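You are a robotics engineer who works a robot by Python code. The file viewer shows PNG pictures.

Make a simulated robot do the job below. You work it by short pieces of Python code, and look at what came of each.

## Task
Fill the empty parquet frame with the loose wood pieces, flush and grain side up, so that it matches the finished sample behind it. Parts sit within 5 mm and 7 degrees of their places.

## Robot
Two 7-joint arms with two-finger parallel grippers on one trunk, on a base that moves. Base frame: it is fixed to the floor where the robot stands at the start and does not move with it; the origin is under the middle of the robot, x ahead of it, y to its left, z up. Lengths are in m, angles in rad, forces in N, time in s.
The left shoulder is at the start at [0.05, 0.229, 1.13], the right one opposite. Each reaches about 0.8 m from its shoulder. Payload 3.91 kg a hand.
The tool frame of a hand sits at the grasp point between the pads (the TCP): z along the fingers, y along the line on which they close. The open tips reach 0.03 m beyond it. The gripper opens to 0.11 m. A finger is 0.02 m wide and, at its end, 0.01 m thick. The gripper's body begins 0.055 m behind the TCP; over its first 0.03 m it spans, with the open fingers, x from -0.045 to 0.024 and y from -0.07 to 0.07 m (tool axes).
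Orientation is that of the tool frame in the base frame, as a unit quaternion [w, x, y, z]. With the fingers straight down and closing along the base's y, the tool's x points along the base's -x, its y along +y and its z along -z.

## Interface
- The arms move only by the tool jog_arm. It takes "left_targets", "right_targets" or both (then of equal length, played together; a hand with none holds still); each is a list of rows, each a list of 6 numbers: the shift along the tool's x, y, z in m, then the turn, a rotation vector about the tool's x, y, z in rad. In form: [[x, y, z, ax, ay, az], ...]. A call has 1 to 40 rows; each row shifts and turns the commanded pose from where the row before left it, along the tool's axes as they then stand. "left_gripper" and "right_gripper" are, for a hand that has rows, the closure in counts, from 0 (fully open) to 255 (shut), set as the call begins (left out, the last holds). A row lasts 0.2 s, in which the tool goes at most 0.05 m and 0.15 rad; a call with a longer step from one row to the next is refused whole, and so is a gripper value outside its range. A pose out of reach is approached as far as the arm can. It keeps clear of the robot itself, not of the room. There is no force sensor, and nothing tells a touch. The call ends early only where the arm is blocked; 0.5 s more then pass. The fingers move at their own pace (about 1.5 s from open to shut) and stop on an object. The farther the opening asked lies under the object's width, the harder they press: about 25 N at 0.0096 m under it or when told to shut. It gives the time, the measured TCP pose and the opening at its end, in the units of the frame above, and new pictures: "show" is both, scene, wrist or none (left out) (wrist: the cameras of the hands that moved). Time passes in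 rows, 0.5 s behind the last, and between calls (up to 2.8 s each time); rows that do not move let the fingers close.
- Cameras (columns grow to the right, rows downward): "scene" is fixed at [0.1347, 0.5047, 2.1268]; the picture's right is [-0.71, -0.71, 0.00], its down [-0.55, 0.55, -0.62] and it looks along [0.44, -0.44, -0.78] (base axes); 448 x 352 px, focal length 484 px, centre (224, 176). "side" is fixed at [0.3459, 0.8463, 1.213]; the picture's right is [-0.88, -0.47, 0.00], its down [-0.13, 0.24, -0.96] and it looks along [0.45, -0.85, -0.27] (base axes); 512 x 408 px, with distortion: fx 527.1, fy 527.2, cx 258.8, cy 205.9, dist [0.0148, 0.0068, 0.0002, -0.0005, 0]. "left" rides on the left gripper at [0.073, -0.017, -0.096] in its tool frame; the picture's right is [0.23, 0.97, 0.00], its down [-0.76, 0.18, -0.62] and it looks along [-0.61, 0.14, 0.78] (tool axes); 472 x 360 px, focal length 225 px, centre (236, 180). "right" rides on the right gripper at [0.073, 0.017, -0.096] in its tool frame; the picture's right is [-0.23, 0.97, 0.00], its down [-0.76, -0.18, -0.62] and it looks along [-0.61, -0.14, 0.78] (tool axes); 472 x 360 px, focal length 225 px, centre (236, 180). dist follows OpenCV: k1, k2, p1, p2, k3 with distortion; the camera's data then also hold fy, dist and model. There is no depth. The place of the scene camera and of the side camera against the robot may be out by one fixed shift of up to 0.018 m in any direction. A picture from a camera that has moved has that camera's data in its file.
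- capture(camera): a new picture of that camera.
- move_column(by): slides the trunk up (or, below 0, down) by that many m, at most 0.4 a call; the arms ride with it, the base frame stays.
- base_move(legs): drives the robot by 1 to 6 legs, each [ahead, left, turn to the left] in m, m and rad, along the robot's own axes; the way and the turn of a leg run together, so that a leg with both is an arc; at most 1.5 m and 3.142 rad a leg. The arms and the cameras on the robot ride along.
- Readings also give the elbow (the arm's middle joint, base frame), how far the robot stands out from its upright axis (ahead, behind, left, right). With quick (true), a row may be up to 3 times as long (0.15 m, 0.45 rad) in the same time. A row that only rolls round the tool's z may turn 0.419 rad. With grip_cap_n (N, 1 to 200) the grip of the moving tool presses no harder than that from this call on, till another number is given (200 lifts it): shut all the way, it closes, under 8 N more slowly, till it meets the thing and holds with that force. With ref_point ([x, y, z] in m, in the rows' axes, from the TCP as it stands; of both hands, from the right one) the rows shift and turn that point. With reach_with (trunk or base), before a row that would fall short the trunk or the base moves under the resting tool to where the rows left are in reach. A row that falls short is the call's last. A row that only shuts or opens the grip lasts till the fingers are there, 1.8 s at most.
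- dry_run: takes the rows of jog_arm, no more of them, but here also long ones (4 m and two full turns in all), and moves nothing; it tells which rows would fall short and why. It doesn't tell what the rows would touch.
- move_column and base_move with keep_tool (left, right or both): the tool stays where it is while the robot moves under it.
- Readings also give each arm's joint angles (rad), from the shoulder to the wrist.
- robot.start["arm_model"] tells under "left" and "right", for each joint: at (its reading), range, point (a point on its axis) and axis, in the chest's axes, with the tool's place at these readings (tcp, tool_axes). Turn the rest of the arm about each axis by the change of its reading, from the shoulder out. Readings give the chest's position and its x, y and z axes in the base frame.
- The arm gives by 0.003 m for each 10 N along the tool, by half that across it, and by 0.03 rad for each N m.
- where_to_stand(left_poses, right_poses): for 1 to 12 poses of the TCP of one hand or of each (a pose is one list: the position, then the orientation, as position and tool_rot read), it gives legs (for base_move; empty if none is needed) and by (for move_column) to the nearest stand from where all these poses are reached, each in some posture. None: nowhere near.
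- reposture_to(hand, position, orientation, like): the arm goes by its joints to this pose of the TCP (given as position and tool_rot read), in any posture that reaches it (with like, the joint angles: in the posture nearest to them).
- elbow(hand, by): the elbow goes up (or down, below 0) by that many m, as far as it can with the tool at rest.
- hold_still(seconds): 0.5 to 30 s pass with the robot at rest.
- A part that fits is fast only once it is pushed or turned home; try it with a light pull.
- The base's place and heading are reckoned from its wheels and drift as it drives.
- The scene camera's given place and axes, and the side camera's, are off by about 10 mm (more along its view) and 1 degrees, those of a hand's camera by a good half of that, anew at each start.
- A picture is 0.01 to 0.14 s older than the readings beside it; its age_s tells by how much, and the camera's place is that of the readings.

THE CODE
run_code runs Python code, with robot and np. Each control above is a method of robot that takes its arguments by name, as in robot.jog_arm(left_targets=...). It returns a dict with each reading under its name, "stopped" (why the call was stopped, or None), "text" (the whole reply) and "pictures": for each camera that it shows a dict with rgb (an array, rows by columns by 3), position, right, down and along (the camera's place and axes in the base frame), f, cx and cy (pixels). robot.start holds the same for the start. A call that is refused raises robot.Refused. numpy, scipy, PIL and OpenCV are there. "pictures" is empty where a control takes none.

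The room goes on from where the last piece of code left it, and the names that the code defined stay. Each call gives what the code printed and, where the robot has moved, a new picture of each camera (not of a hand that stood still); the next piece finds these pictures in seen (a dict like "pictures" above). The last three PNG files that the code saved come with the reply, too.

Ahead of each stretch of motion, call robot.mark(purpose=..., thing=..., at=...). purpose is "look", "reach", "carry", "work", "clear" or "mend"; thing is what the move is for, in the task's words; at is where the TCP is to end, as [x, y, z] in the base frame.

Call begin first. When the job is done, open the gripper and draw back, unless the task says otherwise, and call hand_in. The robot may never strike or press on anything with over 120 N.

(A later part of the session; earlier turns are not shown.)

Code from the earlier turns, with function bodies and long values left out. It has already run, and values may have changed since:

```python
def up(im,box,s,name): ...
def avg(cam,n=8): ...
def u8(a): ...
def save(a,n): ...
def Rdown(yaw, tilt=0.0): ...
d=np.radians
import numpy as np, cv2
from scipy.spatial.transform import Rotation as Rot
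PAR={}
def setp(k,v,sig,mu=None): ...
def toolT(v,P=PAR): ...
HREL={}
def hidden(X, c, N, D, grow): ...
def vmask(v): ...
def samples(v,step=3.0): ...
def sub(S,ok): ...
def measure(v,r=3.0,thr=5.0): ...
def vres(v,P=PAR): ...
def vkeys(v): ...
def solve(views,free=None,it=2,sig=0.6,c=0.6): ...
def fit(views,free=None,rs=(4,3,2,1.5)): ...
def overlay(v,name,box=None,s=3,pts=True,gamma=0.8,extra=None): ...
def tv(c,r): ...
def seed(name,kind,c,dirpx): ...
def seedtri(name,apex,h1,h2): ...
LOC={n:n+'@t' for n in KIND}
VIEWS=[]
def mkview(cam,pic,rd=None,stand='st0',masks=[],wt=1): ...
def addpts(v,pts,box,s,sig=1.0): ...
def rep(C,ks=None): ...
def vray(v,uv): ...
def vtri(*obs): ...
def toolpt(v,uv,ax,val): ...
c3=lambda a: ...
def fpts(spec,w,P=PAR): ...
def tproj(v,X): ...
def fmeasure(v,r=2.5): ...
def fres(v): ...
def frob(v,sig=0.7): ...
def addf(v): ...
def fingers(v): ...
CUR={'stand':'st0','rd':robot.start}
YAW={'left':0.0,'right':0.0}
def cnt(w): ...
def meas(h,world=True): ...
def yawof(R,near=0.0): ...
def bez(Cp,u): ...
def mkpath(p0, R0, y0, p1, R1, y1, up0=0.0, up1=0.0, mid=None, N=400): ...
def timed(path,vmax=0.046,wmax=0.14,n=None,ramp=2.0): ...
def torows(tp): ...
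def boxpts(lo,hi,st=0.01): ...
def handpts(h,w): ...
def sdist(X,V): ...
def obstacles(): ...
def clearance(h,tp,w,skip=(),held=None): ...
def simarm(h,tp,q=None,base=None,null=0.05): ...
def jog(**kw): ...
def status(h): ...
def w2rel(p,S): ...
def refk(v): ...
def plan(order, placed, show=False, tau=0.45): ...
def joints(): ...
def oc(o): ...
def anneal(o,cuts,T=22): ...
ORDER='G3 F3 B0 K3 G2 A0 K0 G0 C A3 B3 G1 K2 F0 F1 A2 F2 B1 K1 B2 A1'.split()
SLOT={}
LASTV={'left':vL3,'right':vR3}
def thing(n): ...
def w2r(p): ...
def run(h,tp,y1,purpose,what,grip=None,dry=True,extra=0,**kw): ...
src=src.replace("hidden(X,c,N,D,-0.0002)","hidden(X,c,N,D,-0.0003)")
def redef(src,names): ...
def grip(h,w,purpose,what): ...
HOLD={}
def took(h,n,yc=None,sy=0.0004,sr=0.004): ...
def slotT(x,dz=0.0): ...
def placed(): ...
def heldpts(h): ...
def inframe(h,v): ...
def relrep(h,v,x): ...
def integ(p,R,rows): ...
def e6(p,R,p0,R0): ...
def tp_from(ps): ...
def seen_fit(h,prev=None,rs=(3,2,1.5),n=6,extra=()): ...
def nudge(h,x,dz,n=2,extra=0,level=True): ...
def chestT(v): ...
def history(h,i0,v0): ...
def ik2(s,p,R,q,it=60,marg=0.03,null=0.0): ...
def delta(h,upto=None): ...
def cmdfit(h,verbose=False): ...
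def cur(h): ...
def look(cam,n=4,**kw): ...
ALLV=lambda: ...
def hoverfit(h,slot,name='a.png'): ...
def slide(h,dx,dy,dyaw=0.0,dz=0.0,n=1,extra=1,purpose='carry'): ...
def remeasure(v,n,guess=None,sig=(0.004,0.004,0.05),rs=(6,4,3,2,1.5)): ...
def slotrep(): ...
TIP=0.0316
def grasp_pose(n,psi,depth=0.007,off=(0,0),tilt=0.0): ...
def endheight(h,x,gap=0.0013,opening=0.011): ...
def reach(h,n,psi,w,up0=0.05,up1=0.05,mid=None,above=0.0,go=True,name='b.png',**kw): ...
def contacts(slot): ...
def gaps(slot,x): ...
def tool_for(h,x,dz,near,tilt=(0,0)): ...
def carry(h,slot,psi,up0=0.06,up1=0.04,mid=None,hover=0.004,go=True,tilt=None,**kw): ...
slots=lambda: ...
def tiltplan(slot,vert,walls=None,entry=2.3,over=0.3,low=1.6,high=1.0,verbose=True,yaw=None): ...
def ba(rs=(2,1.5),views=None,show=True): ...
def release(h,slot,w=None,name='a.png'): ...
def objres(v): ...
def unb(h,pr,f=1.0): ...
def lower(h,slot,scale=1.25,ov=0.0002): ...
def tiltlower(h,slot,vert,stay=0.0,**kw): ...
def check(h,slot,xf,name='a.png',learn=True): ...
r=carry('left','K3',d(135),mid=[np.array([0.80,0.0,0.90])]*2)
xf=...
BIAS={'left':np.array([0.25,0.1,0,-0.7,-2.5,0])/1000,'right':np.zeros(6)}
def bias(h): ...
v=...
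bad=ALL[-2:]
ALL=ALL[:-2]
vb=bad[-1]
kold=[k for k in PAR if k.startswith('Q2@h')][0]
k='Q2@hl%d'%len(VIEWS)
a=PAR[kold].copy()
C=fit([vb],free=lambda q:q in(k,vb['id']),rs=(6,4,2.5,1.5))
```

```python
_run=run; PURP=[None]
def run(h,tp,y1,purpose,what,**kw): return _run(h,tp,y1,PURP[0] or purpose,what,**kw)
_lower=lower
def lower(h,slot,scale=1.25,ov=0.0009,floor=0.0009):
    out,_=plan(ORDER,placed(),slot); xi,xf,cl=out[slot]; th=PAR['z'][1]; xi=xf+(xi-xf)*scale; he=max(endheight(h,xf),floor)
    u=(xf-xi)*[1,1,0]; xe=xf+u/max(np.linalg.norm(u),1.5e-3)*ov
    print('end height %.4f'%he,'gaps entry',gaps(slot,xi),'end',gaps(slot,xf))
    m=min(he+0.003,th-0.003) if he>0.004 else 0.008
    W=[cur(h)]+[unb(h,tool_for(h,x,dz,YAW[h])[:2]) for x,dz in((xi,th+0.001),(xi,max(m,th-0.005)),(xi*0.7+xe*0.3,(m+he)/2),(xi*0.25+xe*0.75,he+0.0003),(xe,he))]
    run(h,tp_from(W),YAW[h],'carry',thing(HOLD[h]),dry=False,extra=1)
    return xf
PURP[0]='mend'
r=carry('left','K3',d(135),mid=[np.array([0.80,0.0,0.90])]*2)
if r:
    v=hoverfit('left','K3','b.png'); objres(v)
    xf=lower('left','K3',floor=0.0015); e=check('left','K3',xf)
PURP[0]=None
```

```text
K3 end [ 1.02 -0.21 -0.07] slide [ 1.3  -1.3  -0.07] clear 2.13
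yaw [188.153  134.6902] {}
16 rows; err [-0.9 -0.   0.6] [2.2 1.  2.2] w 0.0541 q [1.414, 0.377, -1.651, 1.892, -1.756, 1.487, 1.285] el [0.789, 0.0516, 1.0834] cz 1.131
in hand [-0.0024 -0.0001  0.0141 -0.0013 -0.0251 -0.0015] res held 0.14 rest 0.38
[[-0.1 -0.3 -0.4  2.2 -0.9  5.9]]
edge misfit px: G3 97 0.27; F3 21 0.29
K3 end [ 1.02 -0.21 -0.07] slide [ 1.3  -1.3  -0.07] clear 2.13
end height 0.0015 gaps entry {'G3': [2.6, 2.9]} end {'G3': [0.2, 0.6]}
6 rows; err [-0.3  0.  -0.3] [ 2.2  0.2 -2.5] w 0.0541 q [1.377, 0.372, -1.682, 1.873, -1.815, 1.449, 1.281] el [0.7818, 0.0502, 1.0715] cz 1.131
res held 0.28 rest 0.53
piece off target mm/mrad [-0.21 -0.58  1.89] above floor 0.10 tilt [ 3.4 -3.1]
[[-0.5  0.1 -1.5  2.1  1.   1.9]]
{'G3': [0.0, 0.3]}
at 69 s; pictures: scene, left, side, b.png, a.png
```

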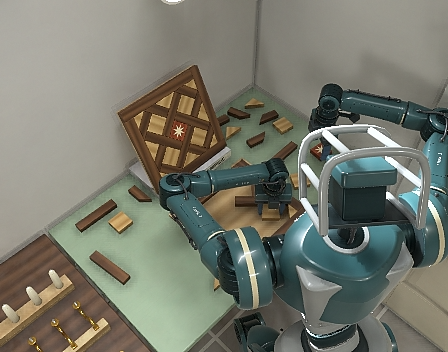

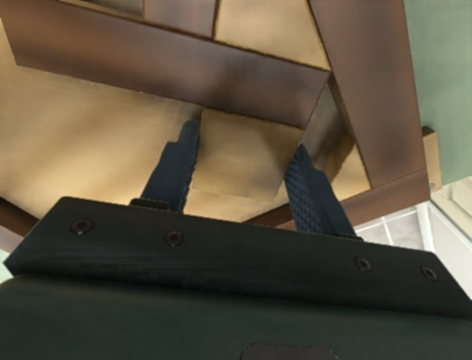

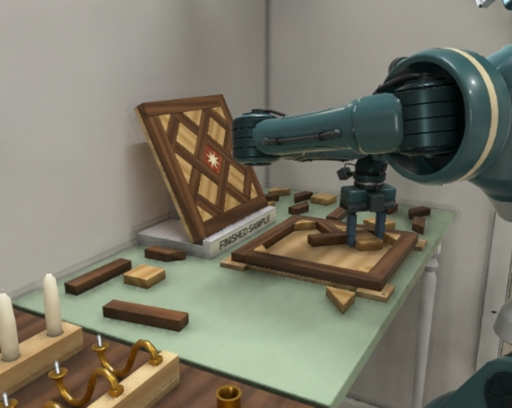

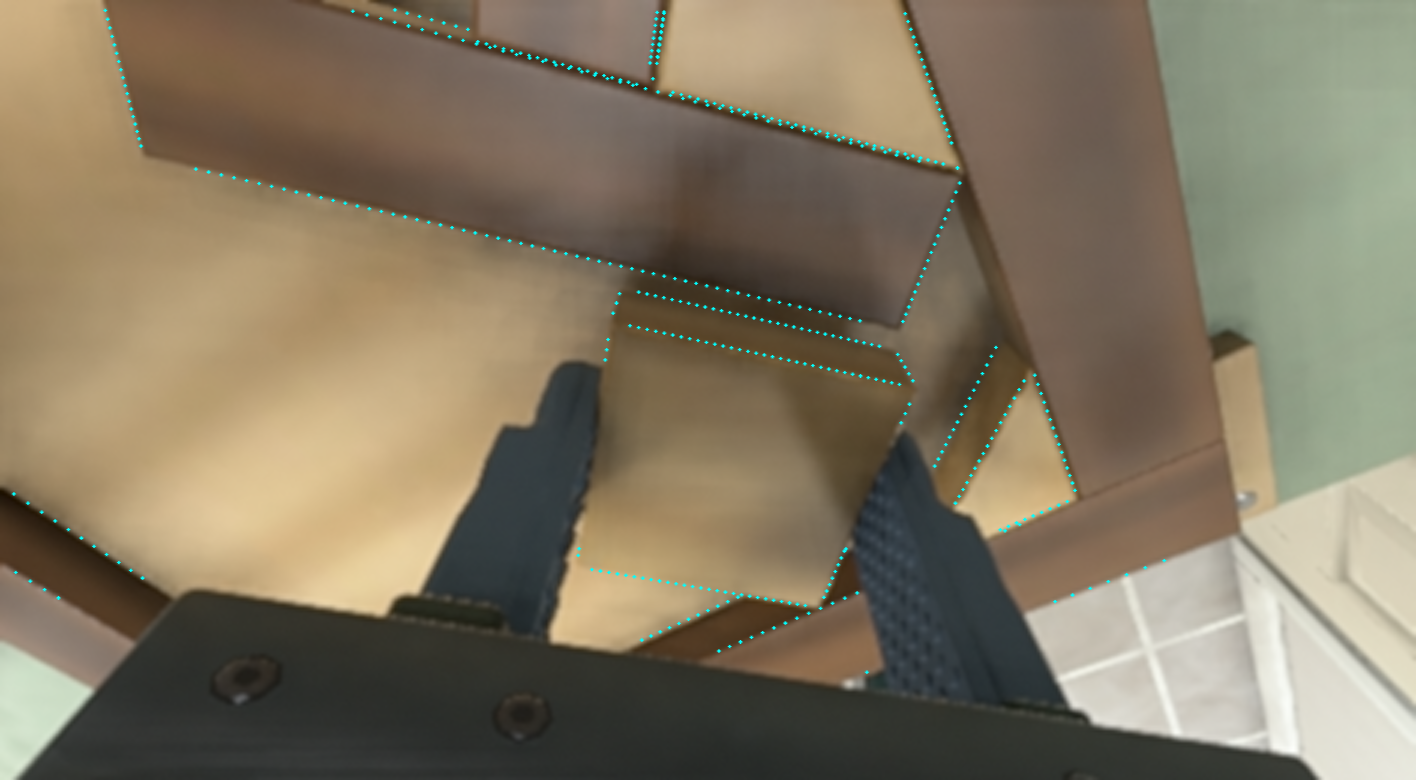

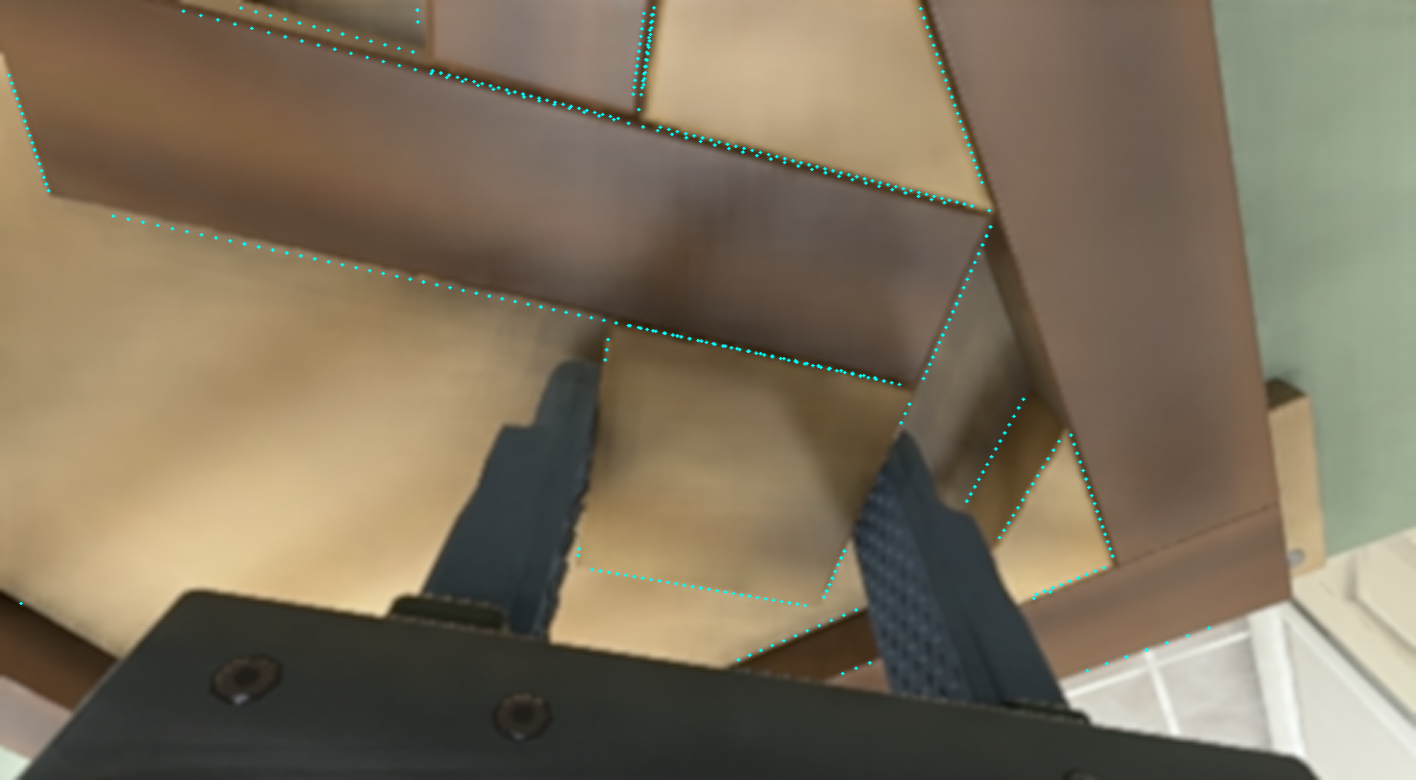

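```python
_mkpath=mkpath
def mkpath(p0,R0,y0,p1,R1,y1,up0=0.0,up1=0.0,mid=None,s0=0.0,s1=0.0):
    z=np.array([0,0,1.]); Ps,Rs=_mkpath(p0+s0*z,R0,y0,p1+s1*z,R1,y1,up0,up1,mid); Q=Rs.as_quat()
    A=np.linspace(p0,p0+s0*z,20)[:-1] if s0 else np.zeros((0,3)); B=np.linspace(p1+s1*z,p1,20)[1:] if s1 else np.zeros((0,3))
    return np.vstack([A,Ps,B]),Rot.from_quat(np.vstack([np.tile(Q[0],(len(A),1)),Q,np.tile(Q[-1],(len(B),1))]))
def reach(h,n,psi,w,up0=0.05,up1=0.045,mid=None,above=0.0,go=True,name='b.png',depth=0.006,**kw):
    w0=CUR['rd'][h+'_width']; p0,R0=cur(h)
    s0=max(0,PAR['z'].sum()+0.002-(p0[2]-TIP)) if p0[2]<0.9 else 0      # tips still beside a piece: straight up first
    if w is not None and w<w0+0.003: w=None                              # never close the fingers while leaving
    p1,R1,y1=grasp_pose(n,psi,depth=depth,**kw); p1=p1+[0,0,above]
    tp=timed(mkpath(p0,R0,YAW[h],p1,R1,y1,up0,up1,mid,s0=s0),ramp=2.5)
    c=clearance(h,(tp[0][3:],tp[1][3:]),w or w0); print('yaw',np.degrees([YAW[h],y1]),c)
    if not go: return tp
    if c and min(a[0] for a in c.values())<0.003: print('too close'); return None
    if run(h,tp,y1,'reach',thing(n),grip=w) is None: return None
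    v=look(h,6); fit([v],free=lambda q:q in(v['id'],),rs=(4,2.5,1.5)); ALL.append(v)
    p1,R1,y1=grasp_pose(n,psi,depth=depth,**kw); Rt,pt=toolT(v); e=Rt.T@(pt-p1-[0,0,above]); rs=np.median(np.abs(vres(v)))
    print('off grasp (tool axes)',np.round(e*1000,1),np.round(Rot.from_matrix(R1.T@Rt).as_rotvec()*1000,1),'res %.2f'%rs)
    if name: overlay(v,name,(0,0,472,260),3)
    if abs(e[2])>0.003 or np.abs(e[:2]).max()>0.005 or rs>0.45: print('CHECK'); return None
    return v
def rekey(slot,v=None,sig=(0.0005,0.0005,0.006)):
    # let the neighbours of a newly laid piece have moved a little
    for o in {c['o'] for c in contacts(slot)}:
        if o in SLOT:
            n=SLOT[o]; old=LOC[n]; k=n+'@f%dm%d'%(len(VIEWS),len(PAR)); setp(k,PAR[old],sig); LOC[n]=k
def release(h,slot,w=None,name='a.png'):
    n=HOLD[h]; a,dz,tl=inframe(h,LASTV[h]); before=placed()
    grip(h,w or CUR['rd'][h+'_width']+0.010,'clear',thing(n))
    rekey(slot); k=n+'@f'+str(len(VIEWS)); setp(k,a,[0.0006,0.0006,0.008]); LOC[n]=k; SLOT[slot]=n; HOLD[h]=None
    nb=[LOC[SLOT[o]] for o in {c['o'] for c in contacts(slot)} if o in SLOT]
    v=look(h,8); fit([v],free=lambda q:q==v['id'],rs=(2.5,)); C=fit([v],free=lambda q:q in[v['id'],k]+nb,rs=(3,2,1.5)); ALL.append(v)
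    print(slot,'moved on release',np.round((PAR[k]-a)*1000,2)); objres(v); slotrep()
    if name: save(np.vstack([overlay(v,None,(60,0,412,240),3),overlay(v,None,(60,0,412,240),3,pts=False,gamma=0.65)]),name)
    return v
v=release('left','K3',0.067)
v=reach('left','L2',d(188),0.045,mid=[np.array([0.80,0.0,0.91])]*2)
if v is not None:
    grip('left',0.020,'reach','long bar'); v=took('left','L2')
```

```text
t 69.6 w 0.0675 [0.662, -0.2231, 0.8426]
K3 moved on release [ 0.5   0.14 -0.98]
edge misfit px: G3 94 0.16; F3 25 0.13; K3 50 0.32
G3 [ 0.7 -0.6  0.2]; F3 [-0.   0.2  5.5]; B0 [-0.1  0.6  2.6]; K3 [ 1.3 -0.7 -0.8]
yaw [134.6902 188.153 ] {'L2': (0.0189, 12)}
16 rows; err [ 2.1  1.9 -1.9] [-2.  -0.1 -2.5] w 0.0675 q [1.374, 1.712, -1.721, 1.738, -1.602, 1.227, 0.714] el [0.6308, 0.3966, 1.1365] cz 1.1326
off grasp (tool axes) [ 0.9 -0.9  1.5] [-0.4 -0.6  1.5] res 0.24
t 74.2 w 0.0283 [0.8773, 0.2605, 0.8422]
in hand [-0.0011 -0.0001  0.0241  0.0001  0.0003  0.0002] +- [0.0006 0.0002 0.0005 0.004  0.0055 0.002 ]
at 74 s; pictures: scene, left, side, a.png, b.png
```

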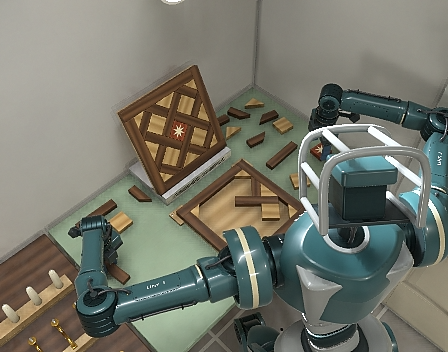

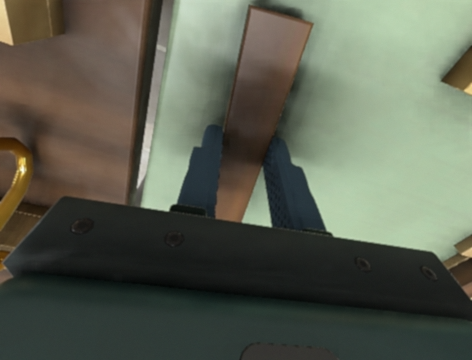

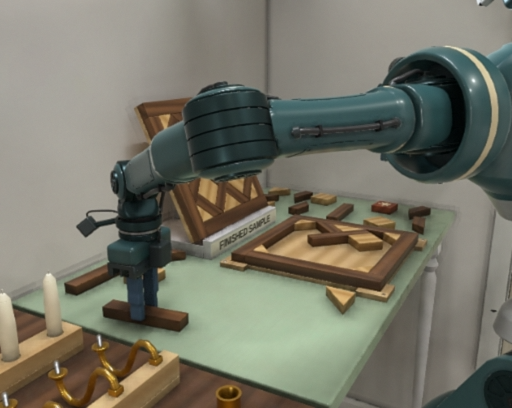

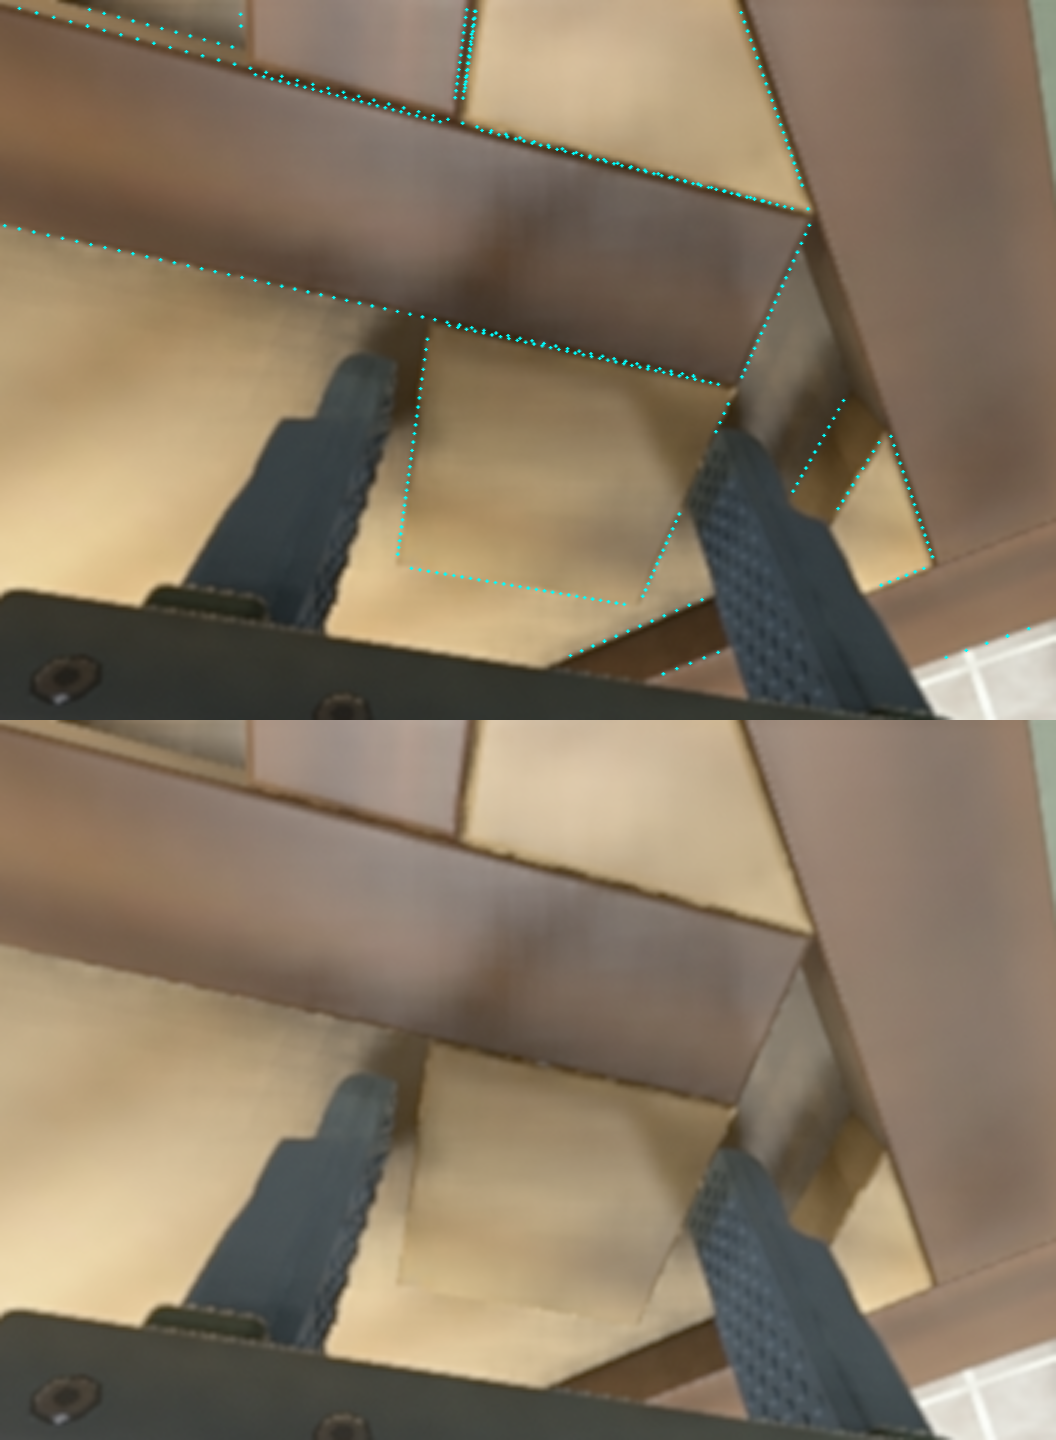

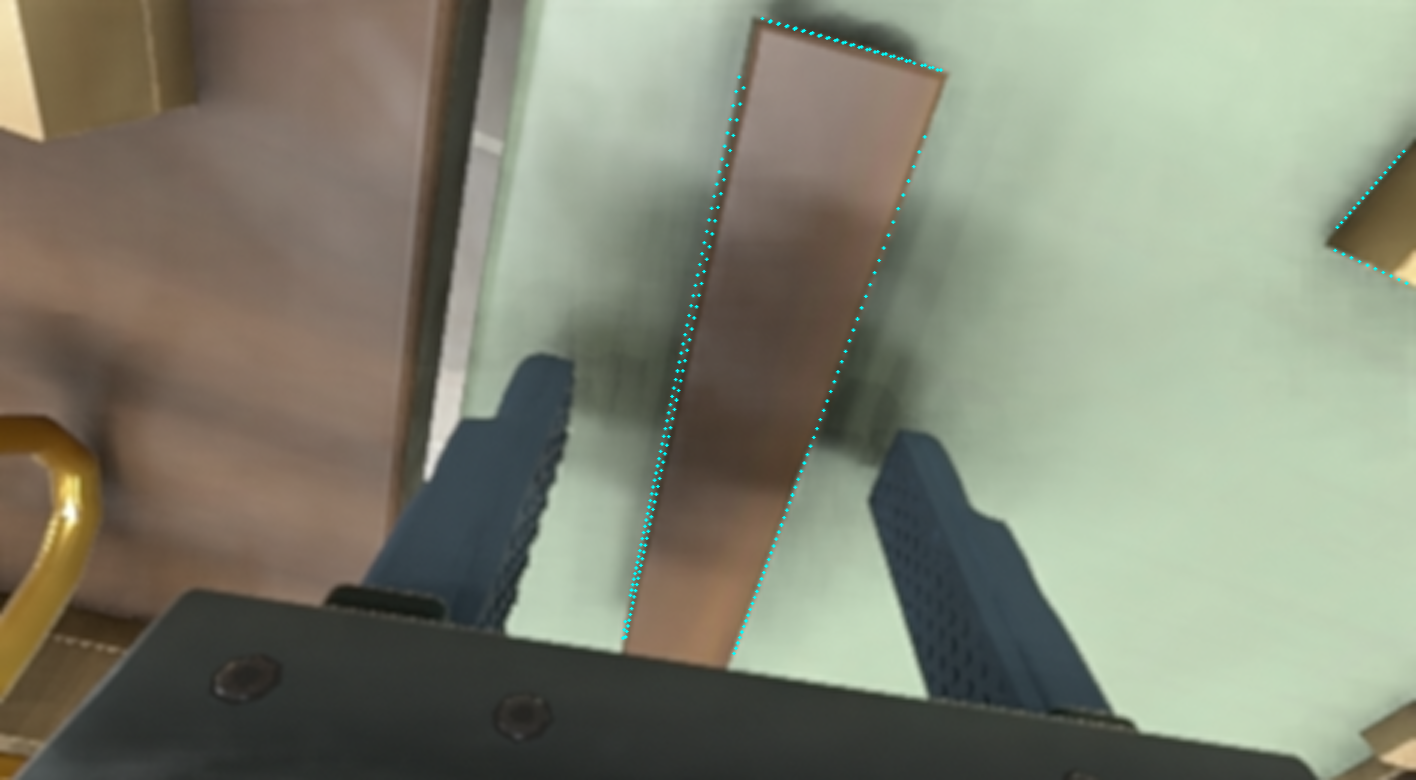

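```python
def refine(h,n=10):
    vs=[u for u in ALL[-n:] if u['cam']==h]; fit(vs,free=lambda q:q[0]=='v' or '@f' in q,rs=(2,1.5)); slotrep()
r=carry('left','G2',d(135),mid=[np.array([0.80,0.0,0.90])]*2)
if r:
    v=hoverfit('left','G2','b.png'); refine('left'); objres(v)
    xi,xf,cl=plan(ORDER,placed())[0]['G2']; print(gaps('G2',xf+(xi-xf)*1.25),gaps('G2',xf),endheight('left',xf))
```

```text
G2 end [ 0.89 -1.16 -0.07] slide [-0.21 -2.59 -0.12] clear 2.16
yaw [188.153  135.0095] {}
15 rows; err [ 0.  -0.6  0.7] [ 0.2  1.2 -3.4] w 0.0281 q [1.421, 0.572, -1.642, 2.119, -1.758, 1.504, 1.314] el [0.7963, 0.1111, 1.089] cz 1.1302
in hand [-0.0008 -0.0002  0.0242 -0.0001 -0.0002 -0.0004] res held 0.22 rest 0.22
[[-0.2  0.  -0.5 -0.3  0.9 -1.1]]
G3 [ 1.1 -1.1 -0. ]; F3 [ 0.3 -0.2  6.7]; B0 [ 0.4 -0.2 -1.2]; K3 [ 1.7 -0.9 -1.1]
edge misfit px: G3 17 0.21; K3 54 0.47
{'G3': [2.6, 2.7], 'K3': [2.7, 3.0], 'w2': [2.5, 2.5]} {'G3': [1.0, 1.0], 'K3': [0.2, 0.2], 'w2': [2.2, 2.2]} 0.0005
at 78 s; pictures: scene, left, side, b.png
```

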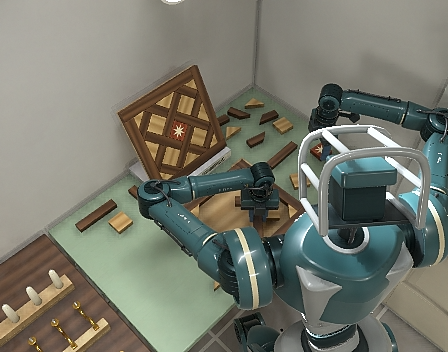

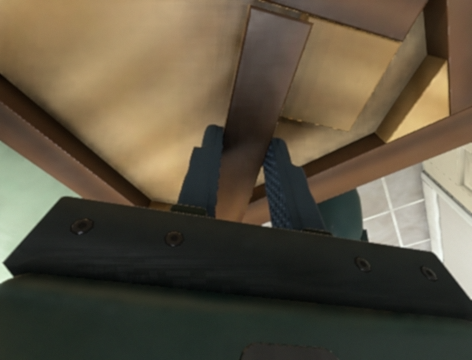

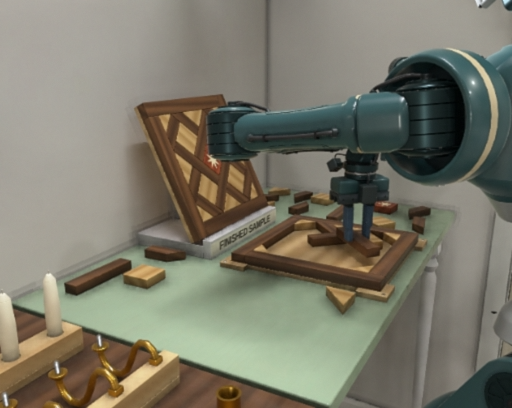

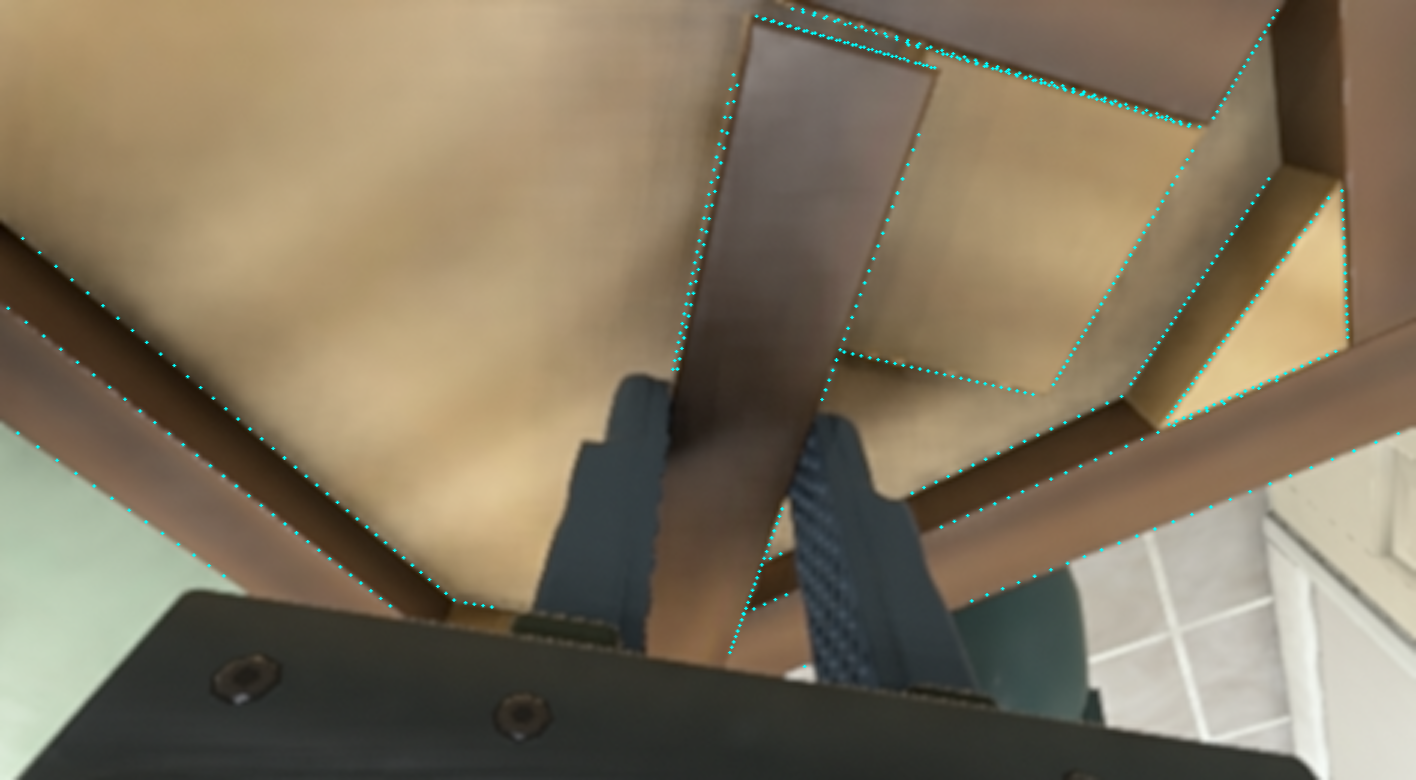

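```python
xf=lower('left','G2',ov=0.0005); e=check('left','G2',xf)
```

```text
G2 end [ 0.95 -1.17 -0.05] slide [-0.44 -2.28 -0.16] clear 2.23
end height 0.0009 gaps entry {'G3': [2.6, 2.7], 'K3': [2.7, 3.0], 'w2': [2.5, 2.5]} end {'G3': [1.0, 1.0], 'K3': [0.2, 0.2], 'w2': [2.2, 2.2]}
6 rows; err [-0.4  1.2  1.9] [-0.3 -0.8  0.3] w 0.0281 q [1.381, 0.555, -1.672, 2.091, -1.81, 1.477, 1.311] el [0.7937, 0.1023, 1.077] cz 1.1302
res held 0.46 rest 0.28
piece off target mm/mrad [-0.91 -0.2   1.95] above floor 2.31 tilt [2.1 0.4]
[[-0.5  0.4  0.9 -0.9 -0.5  1.9]]
{'G3': [1.5, 1.5], 'K3': [-0.5, -0.4], 'w2': [1.2, 1.2]}
at 79 s; pictures: scene, left, side, a.png
```

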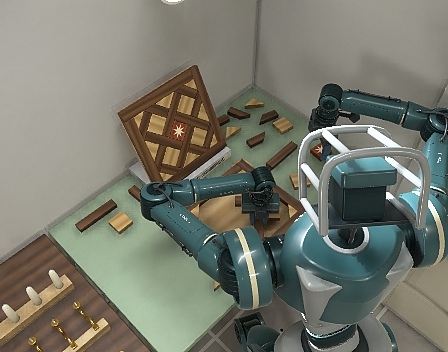

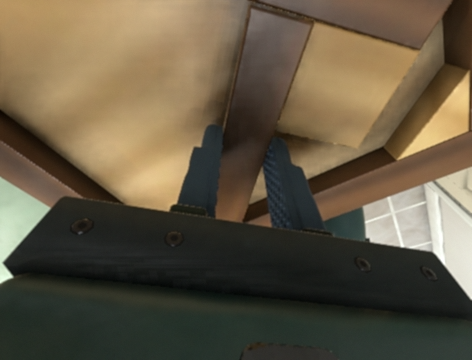

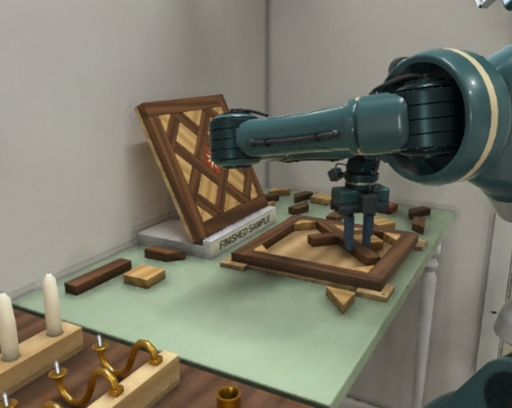

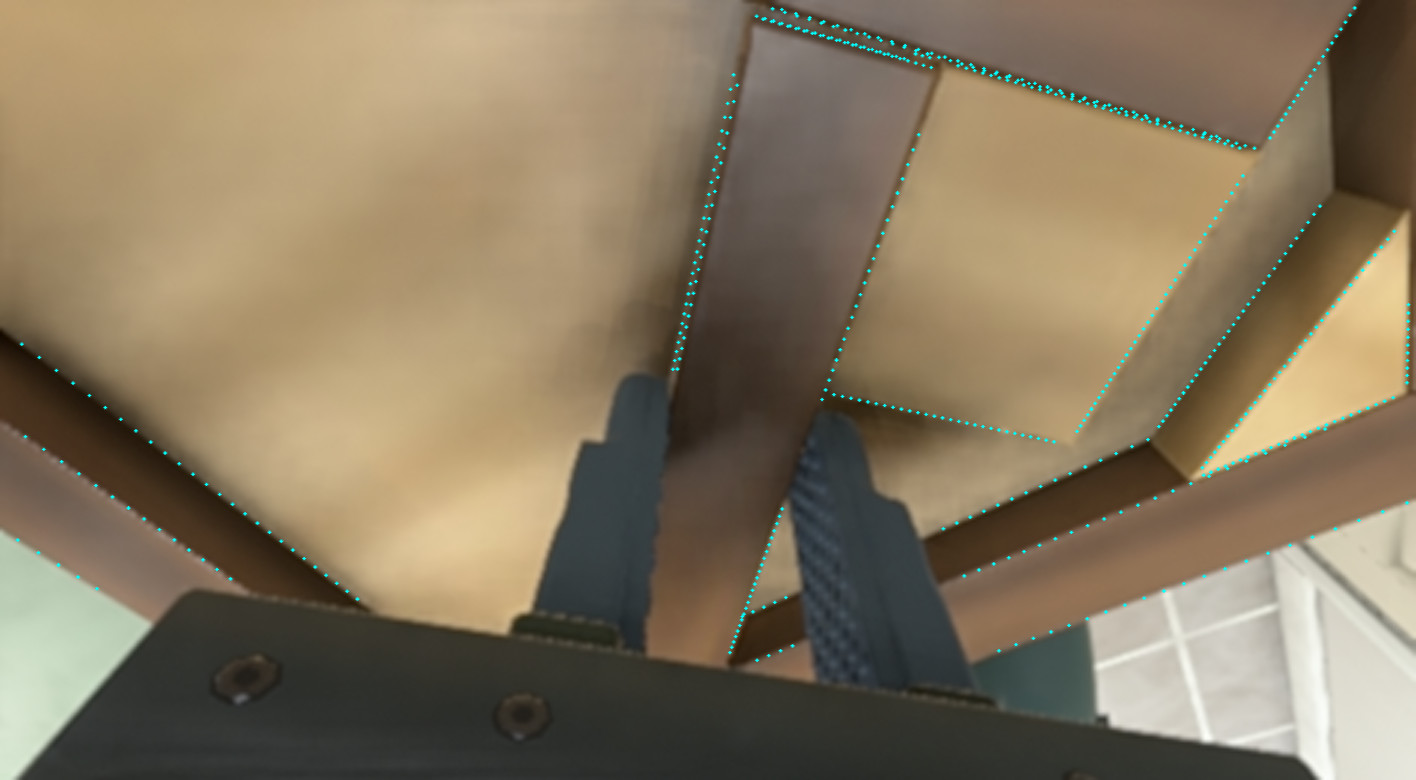

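```python
slide('left',0.0008,0.0001,0,-0.0012); e=check('left','G2',xf,None,False)
v=release('left','G2'); ba((1.5,),views=[u for i,u in enumerate(ALL) if i<9 or u['cam']!='left' or i>=len(ALL)-14 or i%2==0])
print(PAR['S2@t'],PAR['Q1@t'],PAR['L1@t']); slotrep()
```

```text
2 rows; err [-0.6  0.5  0.9] [-0.2 -0.9  0.3] w 0.0281 q [1.379, 0.557, -1.674, 2.086, -1.812, 1.473, 1.306] el [0.7955, 0.1082, 1.0785] cz 1.1302
res held 0.21 rest 0.29
piece off target mm/mrad [ 0.54 -0.31  2.21] above floor 0.84 tilt [ 2.3 -0. ]
[[ 0.2  0.1  0.6 -0.5 -0.4  2.1]]
{'G3': [0.4, 0.4], 'K3': [0.4, 0.6], 'w2': [2.7, 2.7]}
t 80.2 w 0.0384 [0.6608, -0.1615, 0.8533]
G2 moved on release [0.07 0.09 7.21]
edge misfit px: G3 21 0.14; K3 69 0.34; G2 43 0.12
G3 [ 1.4 -1.3  0.9]; F3 [ 0.3 -0.2  6.7]; B0 [ 0.4 -0.2 -1.2]; K3 [ 1.  -1.5 -1.9]; G2 [ 1.6 -1.4  8.1]
ch [0.     0.0007 0.0005] +- [0.     0.0001 0.0001]
dim [0.2423 0.0298 0.0008] +- [0.0003 0.0001 0.0001]
z [0.7999 0.0186 0.0093] +- [0.0005 0.0001 0.0001]
fdim [0.244  0.3079 0.0389 0.0006] +- [0.0002 0.0002 0.0001 0.0001]
fz [-0.0001] +- [0.0001]
frame [ 0.7189 -0.159  -0.002 ] +- [0.0003 0.0004 0.0011]
cam_left [-0.0034 -0.0036 -0.0004 -0.0006 -0.0065  0.0017 -0.0027 -0.0004 -0.5755 -0.6261] +- [0.0002 0.0001 0.0003 0.0008 0.0005 0.0005 0.001  0.0006 0.1375 0.1671]
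cam_right [ 0.0076 -0.0027 -0.0028  0.0034  0.0115 -0.0026 -0.0028  0.0007 -0.5897 -0.3502] +- [0.0002 0.0002 0.0004 0.0012 0.001  0.0008 0.0014 0.0011 0.178  0.1838]
st1 [-0.0014 -0.      0.0023  0.0003] +- [0.0004 0.0004 0.0009 0.0004]
[('v44', 0.25), ('v45', 0.23), ('v46', 0.21), ('v47', 0.14), ('v48', 0.24), ('v49', 0.27), ('v50', 0.26), ('v51', 0.2)] 9
[1.0289 0.0304 0.0311] [ 0.9764  0.1399 -1.5442] [ 1.053   0.1774 -1.5867]
G3 [ 1.4 -1.5  1.6]; F3 [ 0.2 -0.1  7. ]; B0 [ 0.3 -0.  -0.6]; K3 [ 1.1 -1.5 -2.9]; G2 [ 1.6 -1.4  8.1]
at 80 s; pictures: scene, left, side, a.png
```

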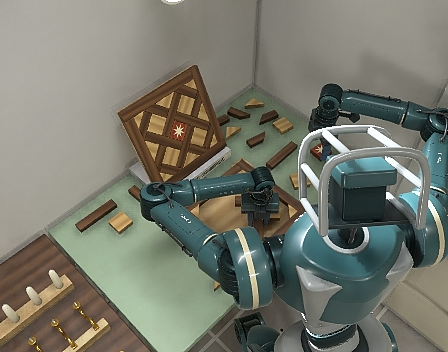

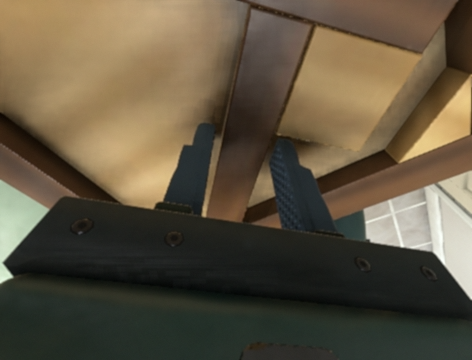

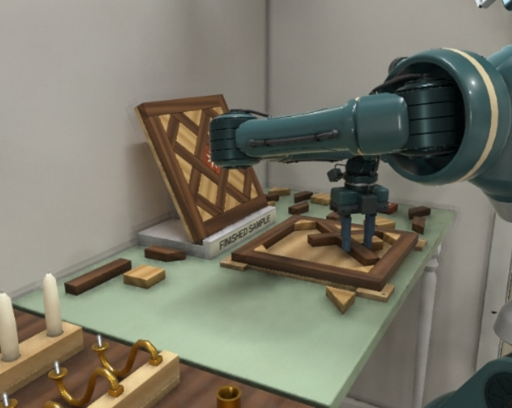

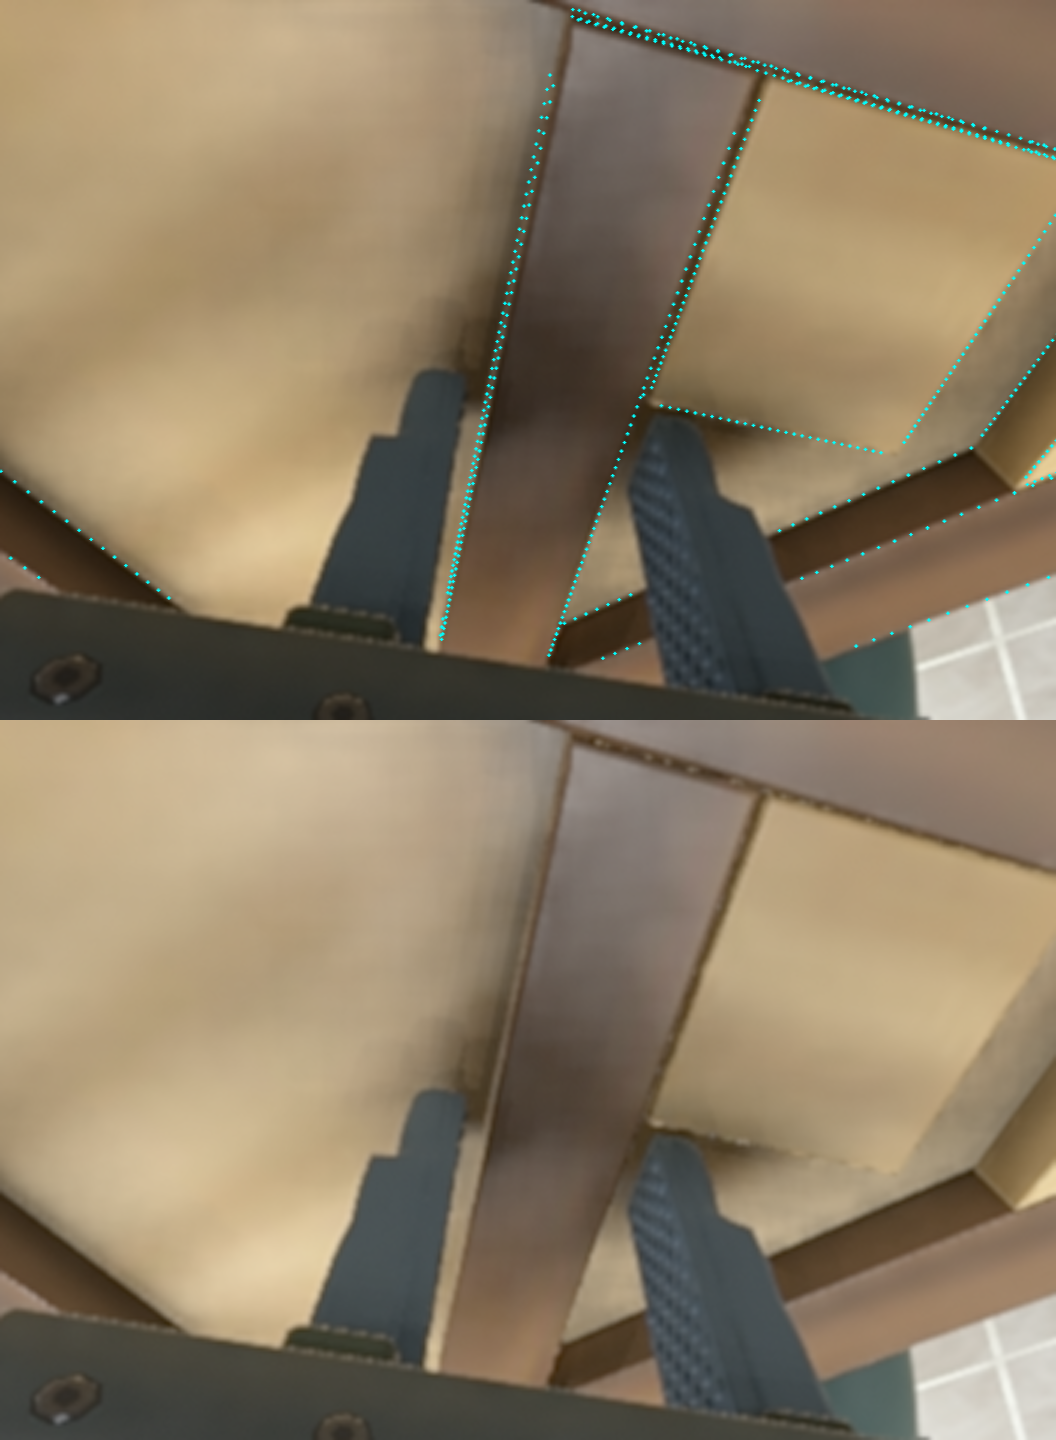

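```python
setp('ch',[0.0001,0.0005,0.0005,0.0005],[0.0002,0.0003,0.0003,0.0002])
src=src.replace("S.append((o,off[o]+i,off[o]+j,t,ty,ci,*of))","S.append((o,off[o]+i,off[o]+j,t,ty,ci,*of,*no))")
src=src.replace("    ci=S[:,5].astype(int); of=S[:,6:9];","""    ci=S[:,5].astype(int); of=S[:,6:9].copy(); no=S[:,9:12]
    X=A[i]*(1-t[:,None])+A[j]*t[:,None]+0.003*no+np.where(ty<2,-0.003,0.003)[:,None]*np.array([0,0,1.]); ins=np.zeros(len(o),bool); fl=np.zeros(len(o),bool)
    for k,(N,D) in enumerate(PL):
        m=((X@N.T-D).max(1)<0)&(o!=k); ins|=m; fl|=m&(np.abs(X[:,2]+0.003-Vs[k][0,2])<0.002)
    g=fl&(ty<2); ty[g]=4; ci[g]=3; of[g]=-no[g]; t=np.where(ins&(ty==2),np.nan,t)
    """[:-1]+" ")
src=src.replace("np.array([1,0.8,0.7,0.7])[S['ty']]","np.array([1,0.8,0.7,0.7,0.5])[S['ty']]")
i=src.index("ci=S[:,5]"); print(src[i-10:i+900])
```

```text
(int)
    ci=S[:,5].astype(int); of=S[:,6:9].copy(); no=S[:,9:12]
    X=A[i]*(1-t[:,None])+A[j]*t[:,None]+0.003*no+np.where(ty<2,-0.003,0.003)[:,None]*np.array([0,0,1.]); ins=np.zeros(len(o),bool); fl=np.zeros(len(o),bool)
    for k,(N,D) in enumerate(PL):
        m=((X@N.T-D).max(1)<0)&(o!=k); ins|=m; fl|=m&(np.abs(X[:,2]+0.003-Vs[k][0,2])<0.002)
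    g=fl&(ty<2); ty[g]=4; ci[g]=3; of[g]=-no[g]; t=np.where(ins&(ty==2),np.nan,t)
     X=A[i]*(1-t[:,None])+A[j]*t[:,None]+of*PAR['ch'][ci][:,None]; uv=vproj(v,X,T=T)
    H,W=v['rgb'].shape[:2]; ok=(uv[:,0]>2)&(uv[:,0]<W-3)&(uv[:,1]>2)&(uv[:,1]<H-3)
    o,i,j,t,ty,X,uv,ci,of=[a[ok] for a in(o,i,j,t,ty,X,uv,ci,of)]
    ok=np.ones(len(o),bool)
    for k,(N,D) in enumerate(PL+[planes(V) for V in EXTRA]):
        ok&=~(hidden(X,c,N,D,-0.0003)&(o!=k))
    o,i,j,t,ty,X,uv,ci,of=[a[ok] for a in(o,i,j,t,ty,X,uv,ci,of)]
    tg=vproj(v,X+1e-3*(A[j]-A[i]),T=T)-uv;
at 80 s; pictures: none, as the robot has not moved
```

```python
src=src.replace("\n     X=A[i]*(1-t","\n    X=A[i]*(1-t"); redef(src,['samples','measure'])
def sel(): return [u for i,u in enumerate(ALL) if i<9 or i>=len(ALL)-16 or i%2==0]
ba((2,1.5),views=sel()); slotrep()
# clearance of the leaning end-to-end grip beside the sample
for tl in(15,20,24):
    p1,R1,y1=grasp_pose('S2',d(270),depth=0.006,off=(-0.0142,-0.0145+0.005),tilt=d(tl))
    print(tl,p1,np.degrees(y1),clearance('left',tp_from([(p1,R1),(p1-0.04*R1[:,2],R1)]),0.102))
up(u8(avg('side',6)['rgb']),(120,190,240,280),9,'b.png')
v=ALL[-1]; overlay(v,'a.png',(60,0,412,240),4);
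```

```text
ch [0.0001 0.0006 0.0005 0.0004] +- [0.     0.0001 0.0001 0.    ]
dim [0.2418 0.0297 0.0006] +- [0.0003 0.0001 0.0001]
z [0.8002 0.0185 0.0093] +- [0.0005 0.0001 0.0001]
fdim [0.2439 0.3077 0.0395 0.0004] +- [0.0002 0.0002 0.0002 0.0001]
fz [-0.0001] +- [0.0001]
frame [ 0.7189 -0.159  -0.0018] +- [0.0003 0.0004 0.0011]
cam_left [-0.0034 -0.0036 -0.0005 -0.0007 -0.0064  0.0015 -0.003  -0.0002 -0.5803 -0.6847] +- [0.0002 0.0001 0.0003 0.0008 0.0005 0.0005 0.001  0.0006 0.1365 0.1664]
cam_right [ 0.0076 -0.0027 -0.0029  0.0034  0.0114 -0.0027 -0.0027  0.0008 -0.6139 -0.3783] +- [0.0002 0.0002 0.0004 0.0012 0.001  0.0008 0.0014 0.0011 0.1783 0.1838]
st1 [-0.0015  0.0002  0.0021  0.0003] +- [0.0004 0.0004 0.0009 0.0004]
[('v44', 0.32), ('v45', 0.31), ('v46', 0.2), ('v47', 0.15), ('v48', 0.22), ('v49', 0.24), ('v50', 0.28), ('v51', 0.19)] 22
G3 [ 1.2 -1.2 -2.5]; F3 [-0.2  0.1 10.7]; B0 [ 0.  -0.2 -2.9]; K3 [ 1.3 -1.5  0.8]; G2 [ 1.1 -1.2  3.4]
15 [1.0148 0.0287 0.8432] 271.8132090302002 {'panel': (0.0007, 0), 'S2': (0.0036, 0), 'stand': (0.0134, 0)}
20 [1.0147 0.0314 0.8423] 271.8132090302002 {'S2': (0.0038, 0), 'panel': (0.0088, 0), 'stand': (0.0138, 0)}
24 [1.0146 0.0334 0.8415] 271.8132090302002 {'S2': (0.0035, 0), 'panel': (0.0138, 0), 'stand': (0.0142, 0)}
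at 80 s; pictures: b.png, a.png
```

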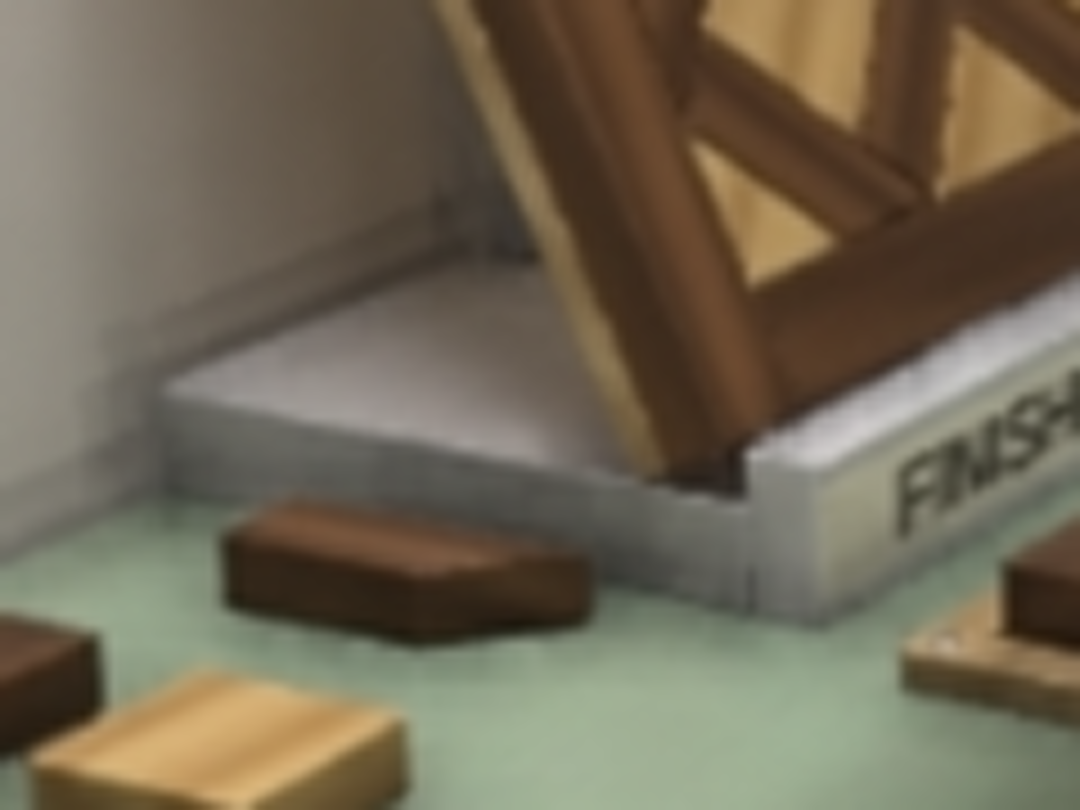

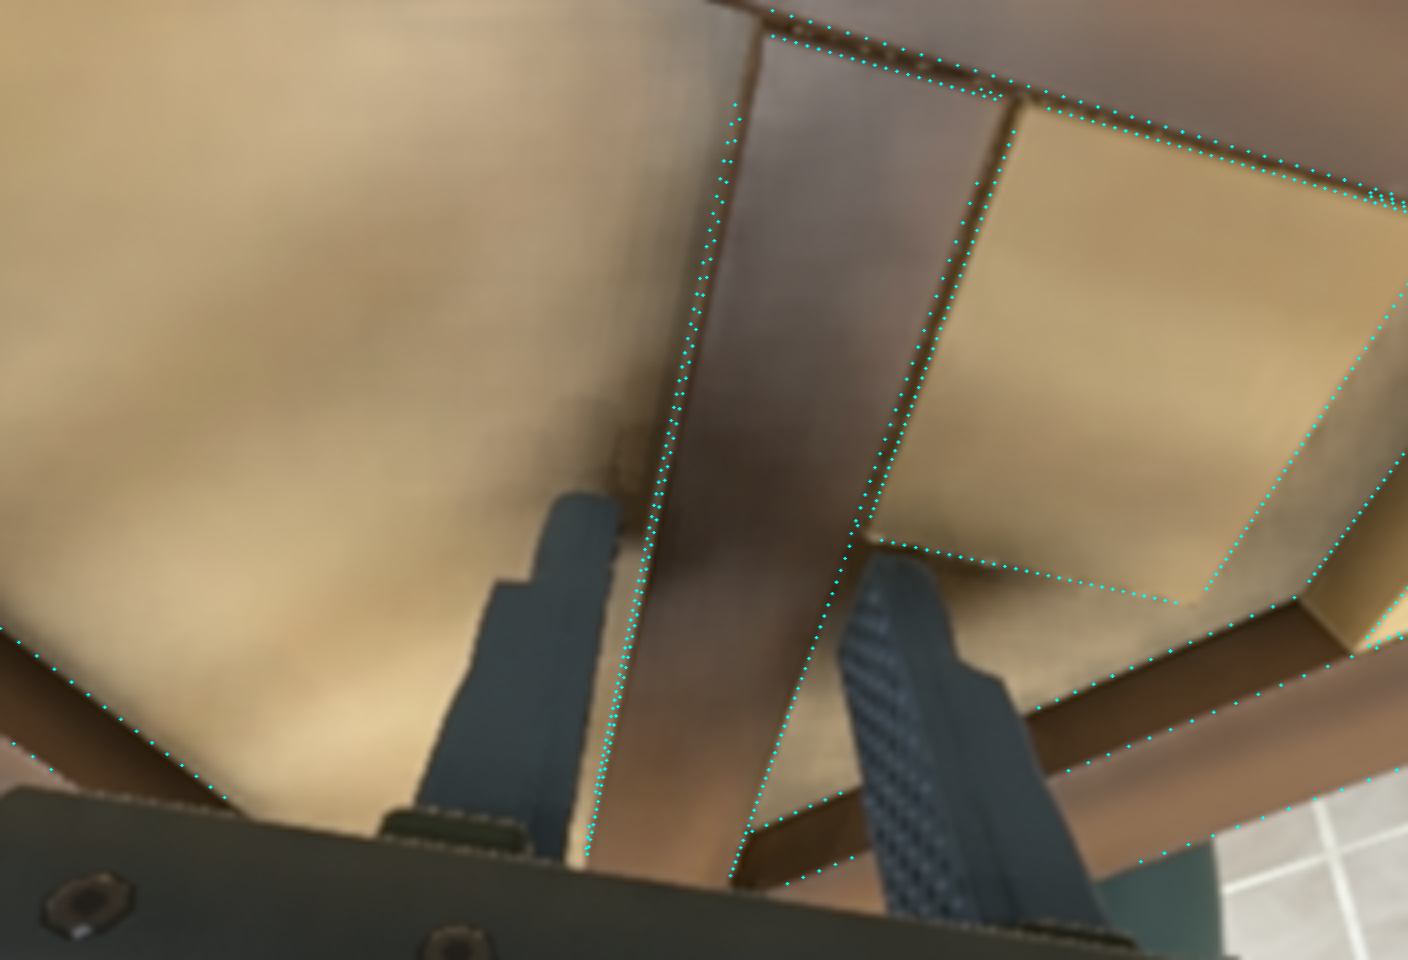

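```python
tl=d(20); zt_=Rdown(d(272),tl)[:,2]
v=reach('left','S2',d(270),0.102,depth=0.0055,off=(-0.0142,-0.0145+0.005),tilt=tl,up0=0.05,up1=-0.07*zt_+np.array([0,0.012,0]),mid=[np.array([0.86,0.10,0.93])]*2)
```

```text
yaw [135.0095 271.8132] {'S2': (0.0038, 19), 'panel': (0.0088, 19), 'stand': (0.0138, 19)}
22 rows; err [-0.5 -0.3 -0.7] [ 0.9 -2.3 -1.9] w 0.1018 q [1.292, 1.031, -1.51, 1.112, -1.319, 1.147, 2.129] el [0.7675, 0.251, 1.0863] cz 1.1344
off grasp (tool axes) [0.5 1.2 0.8] [-1.3  0.8  2.7] res 0.20
at 85 s; pictures: scene, left, side, b.png
```

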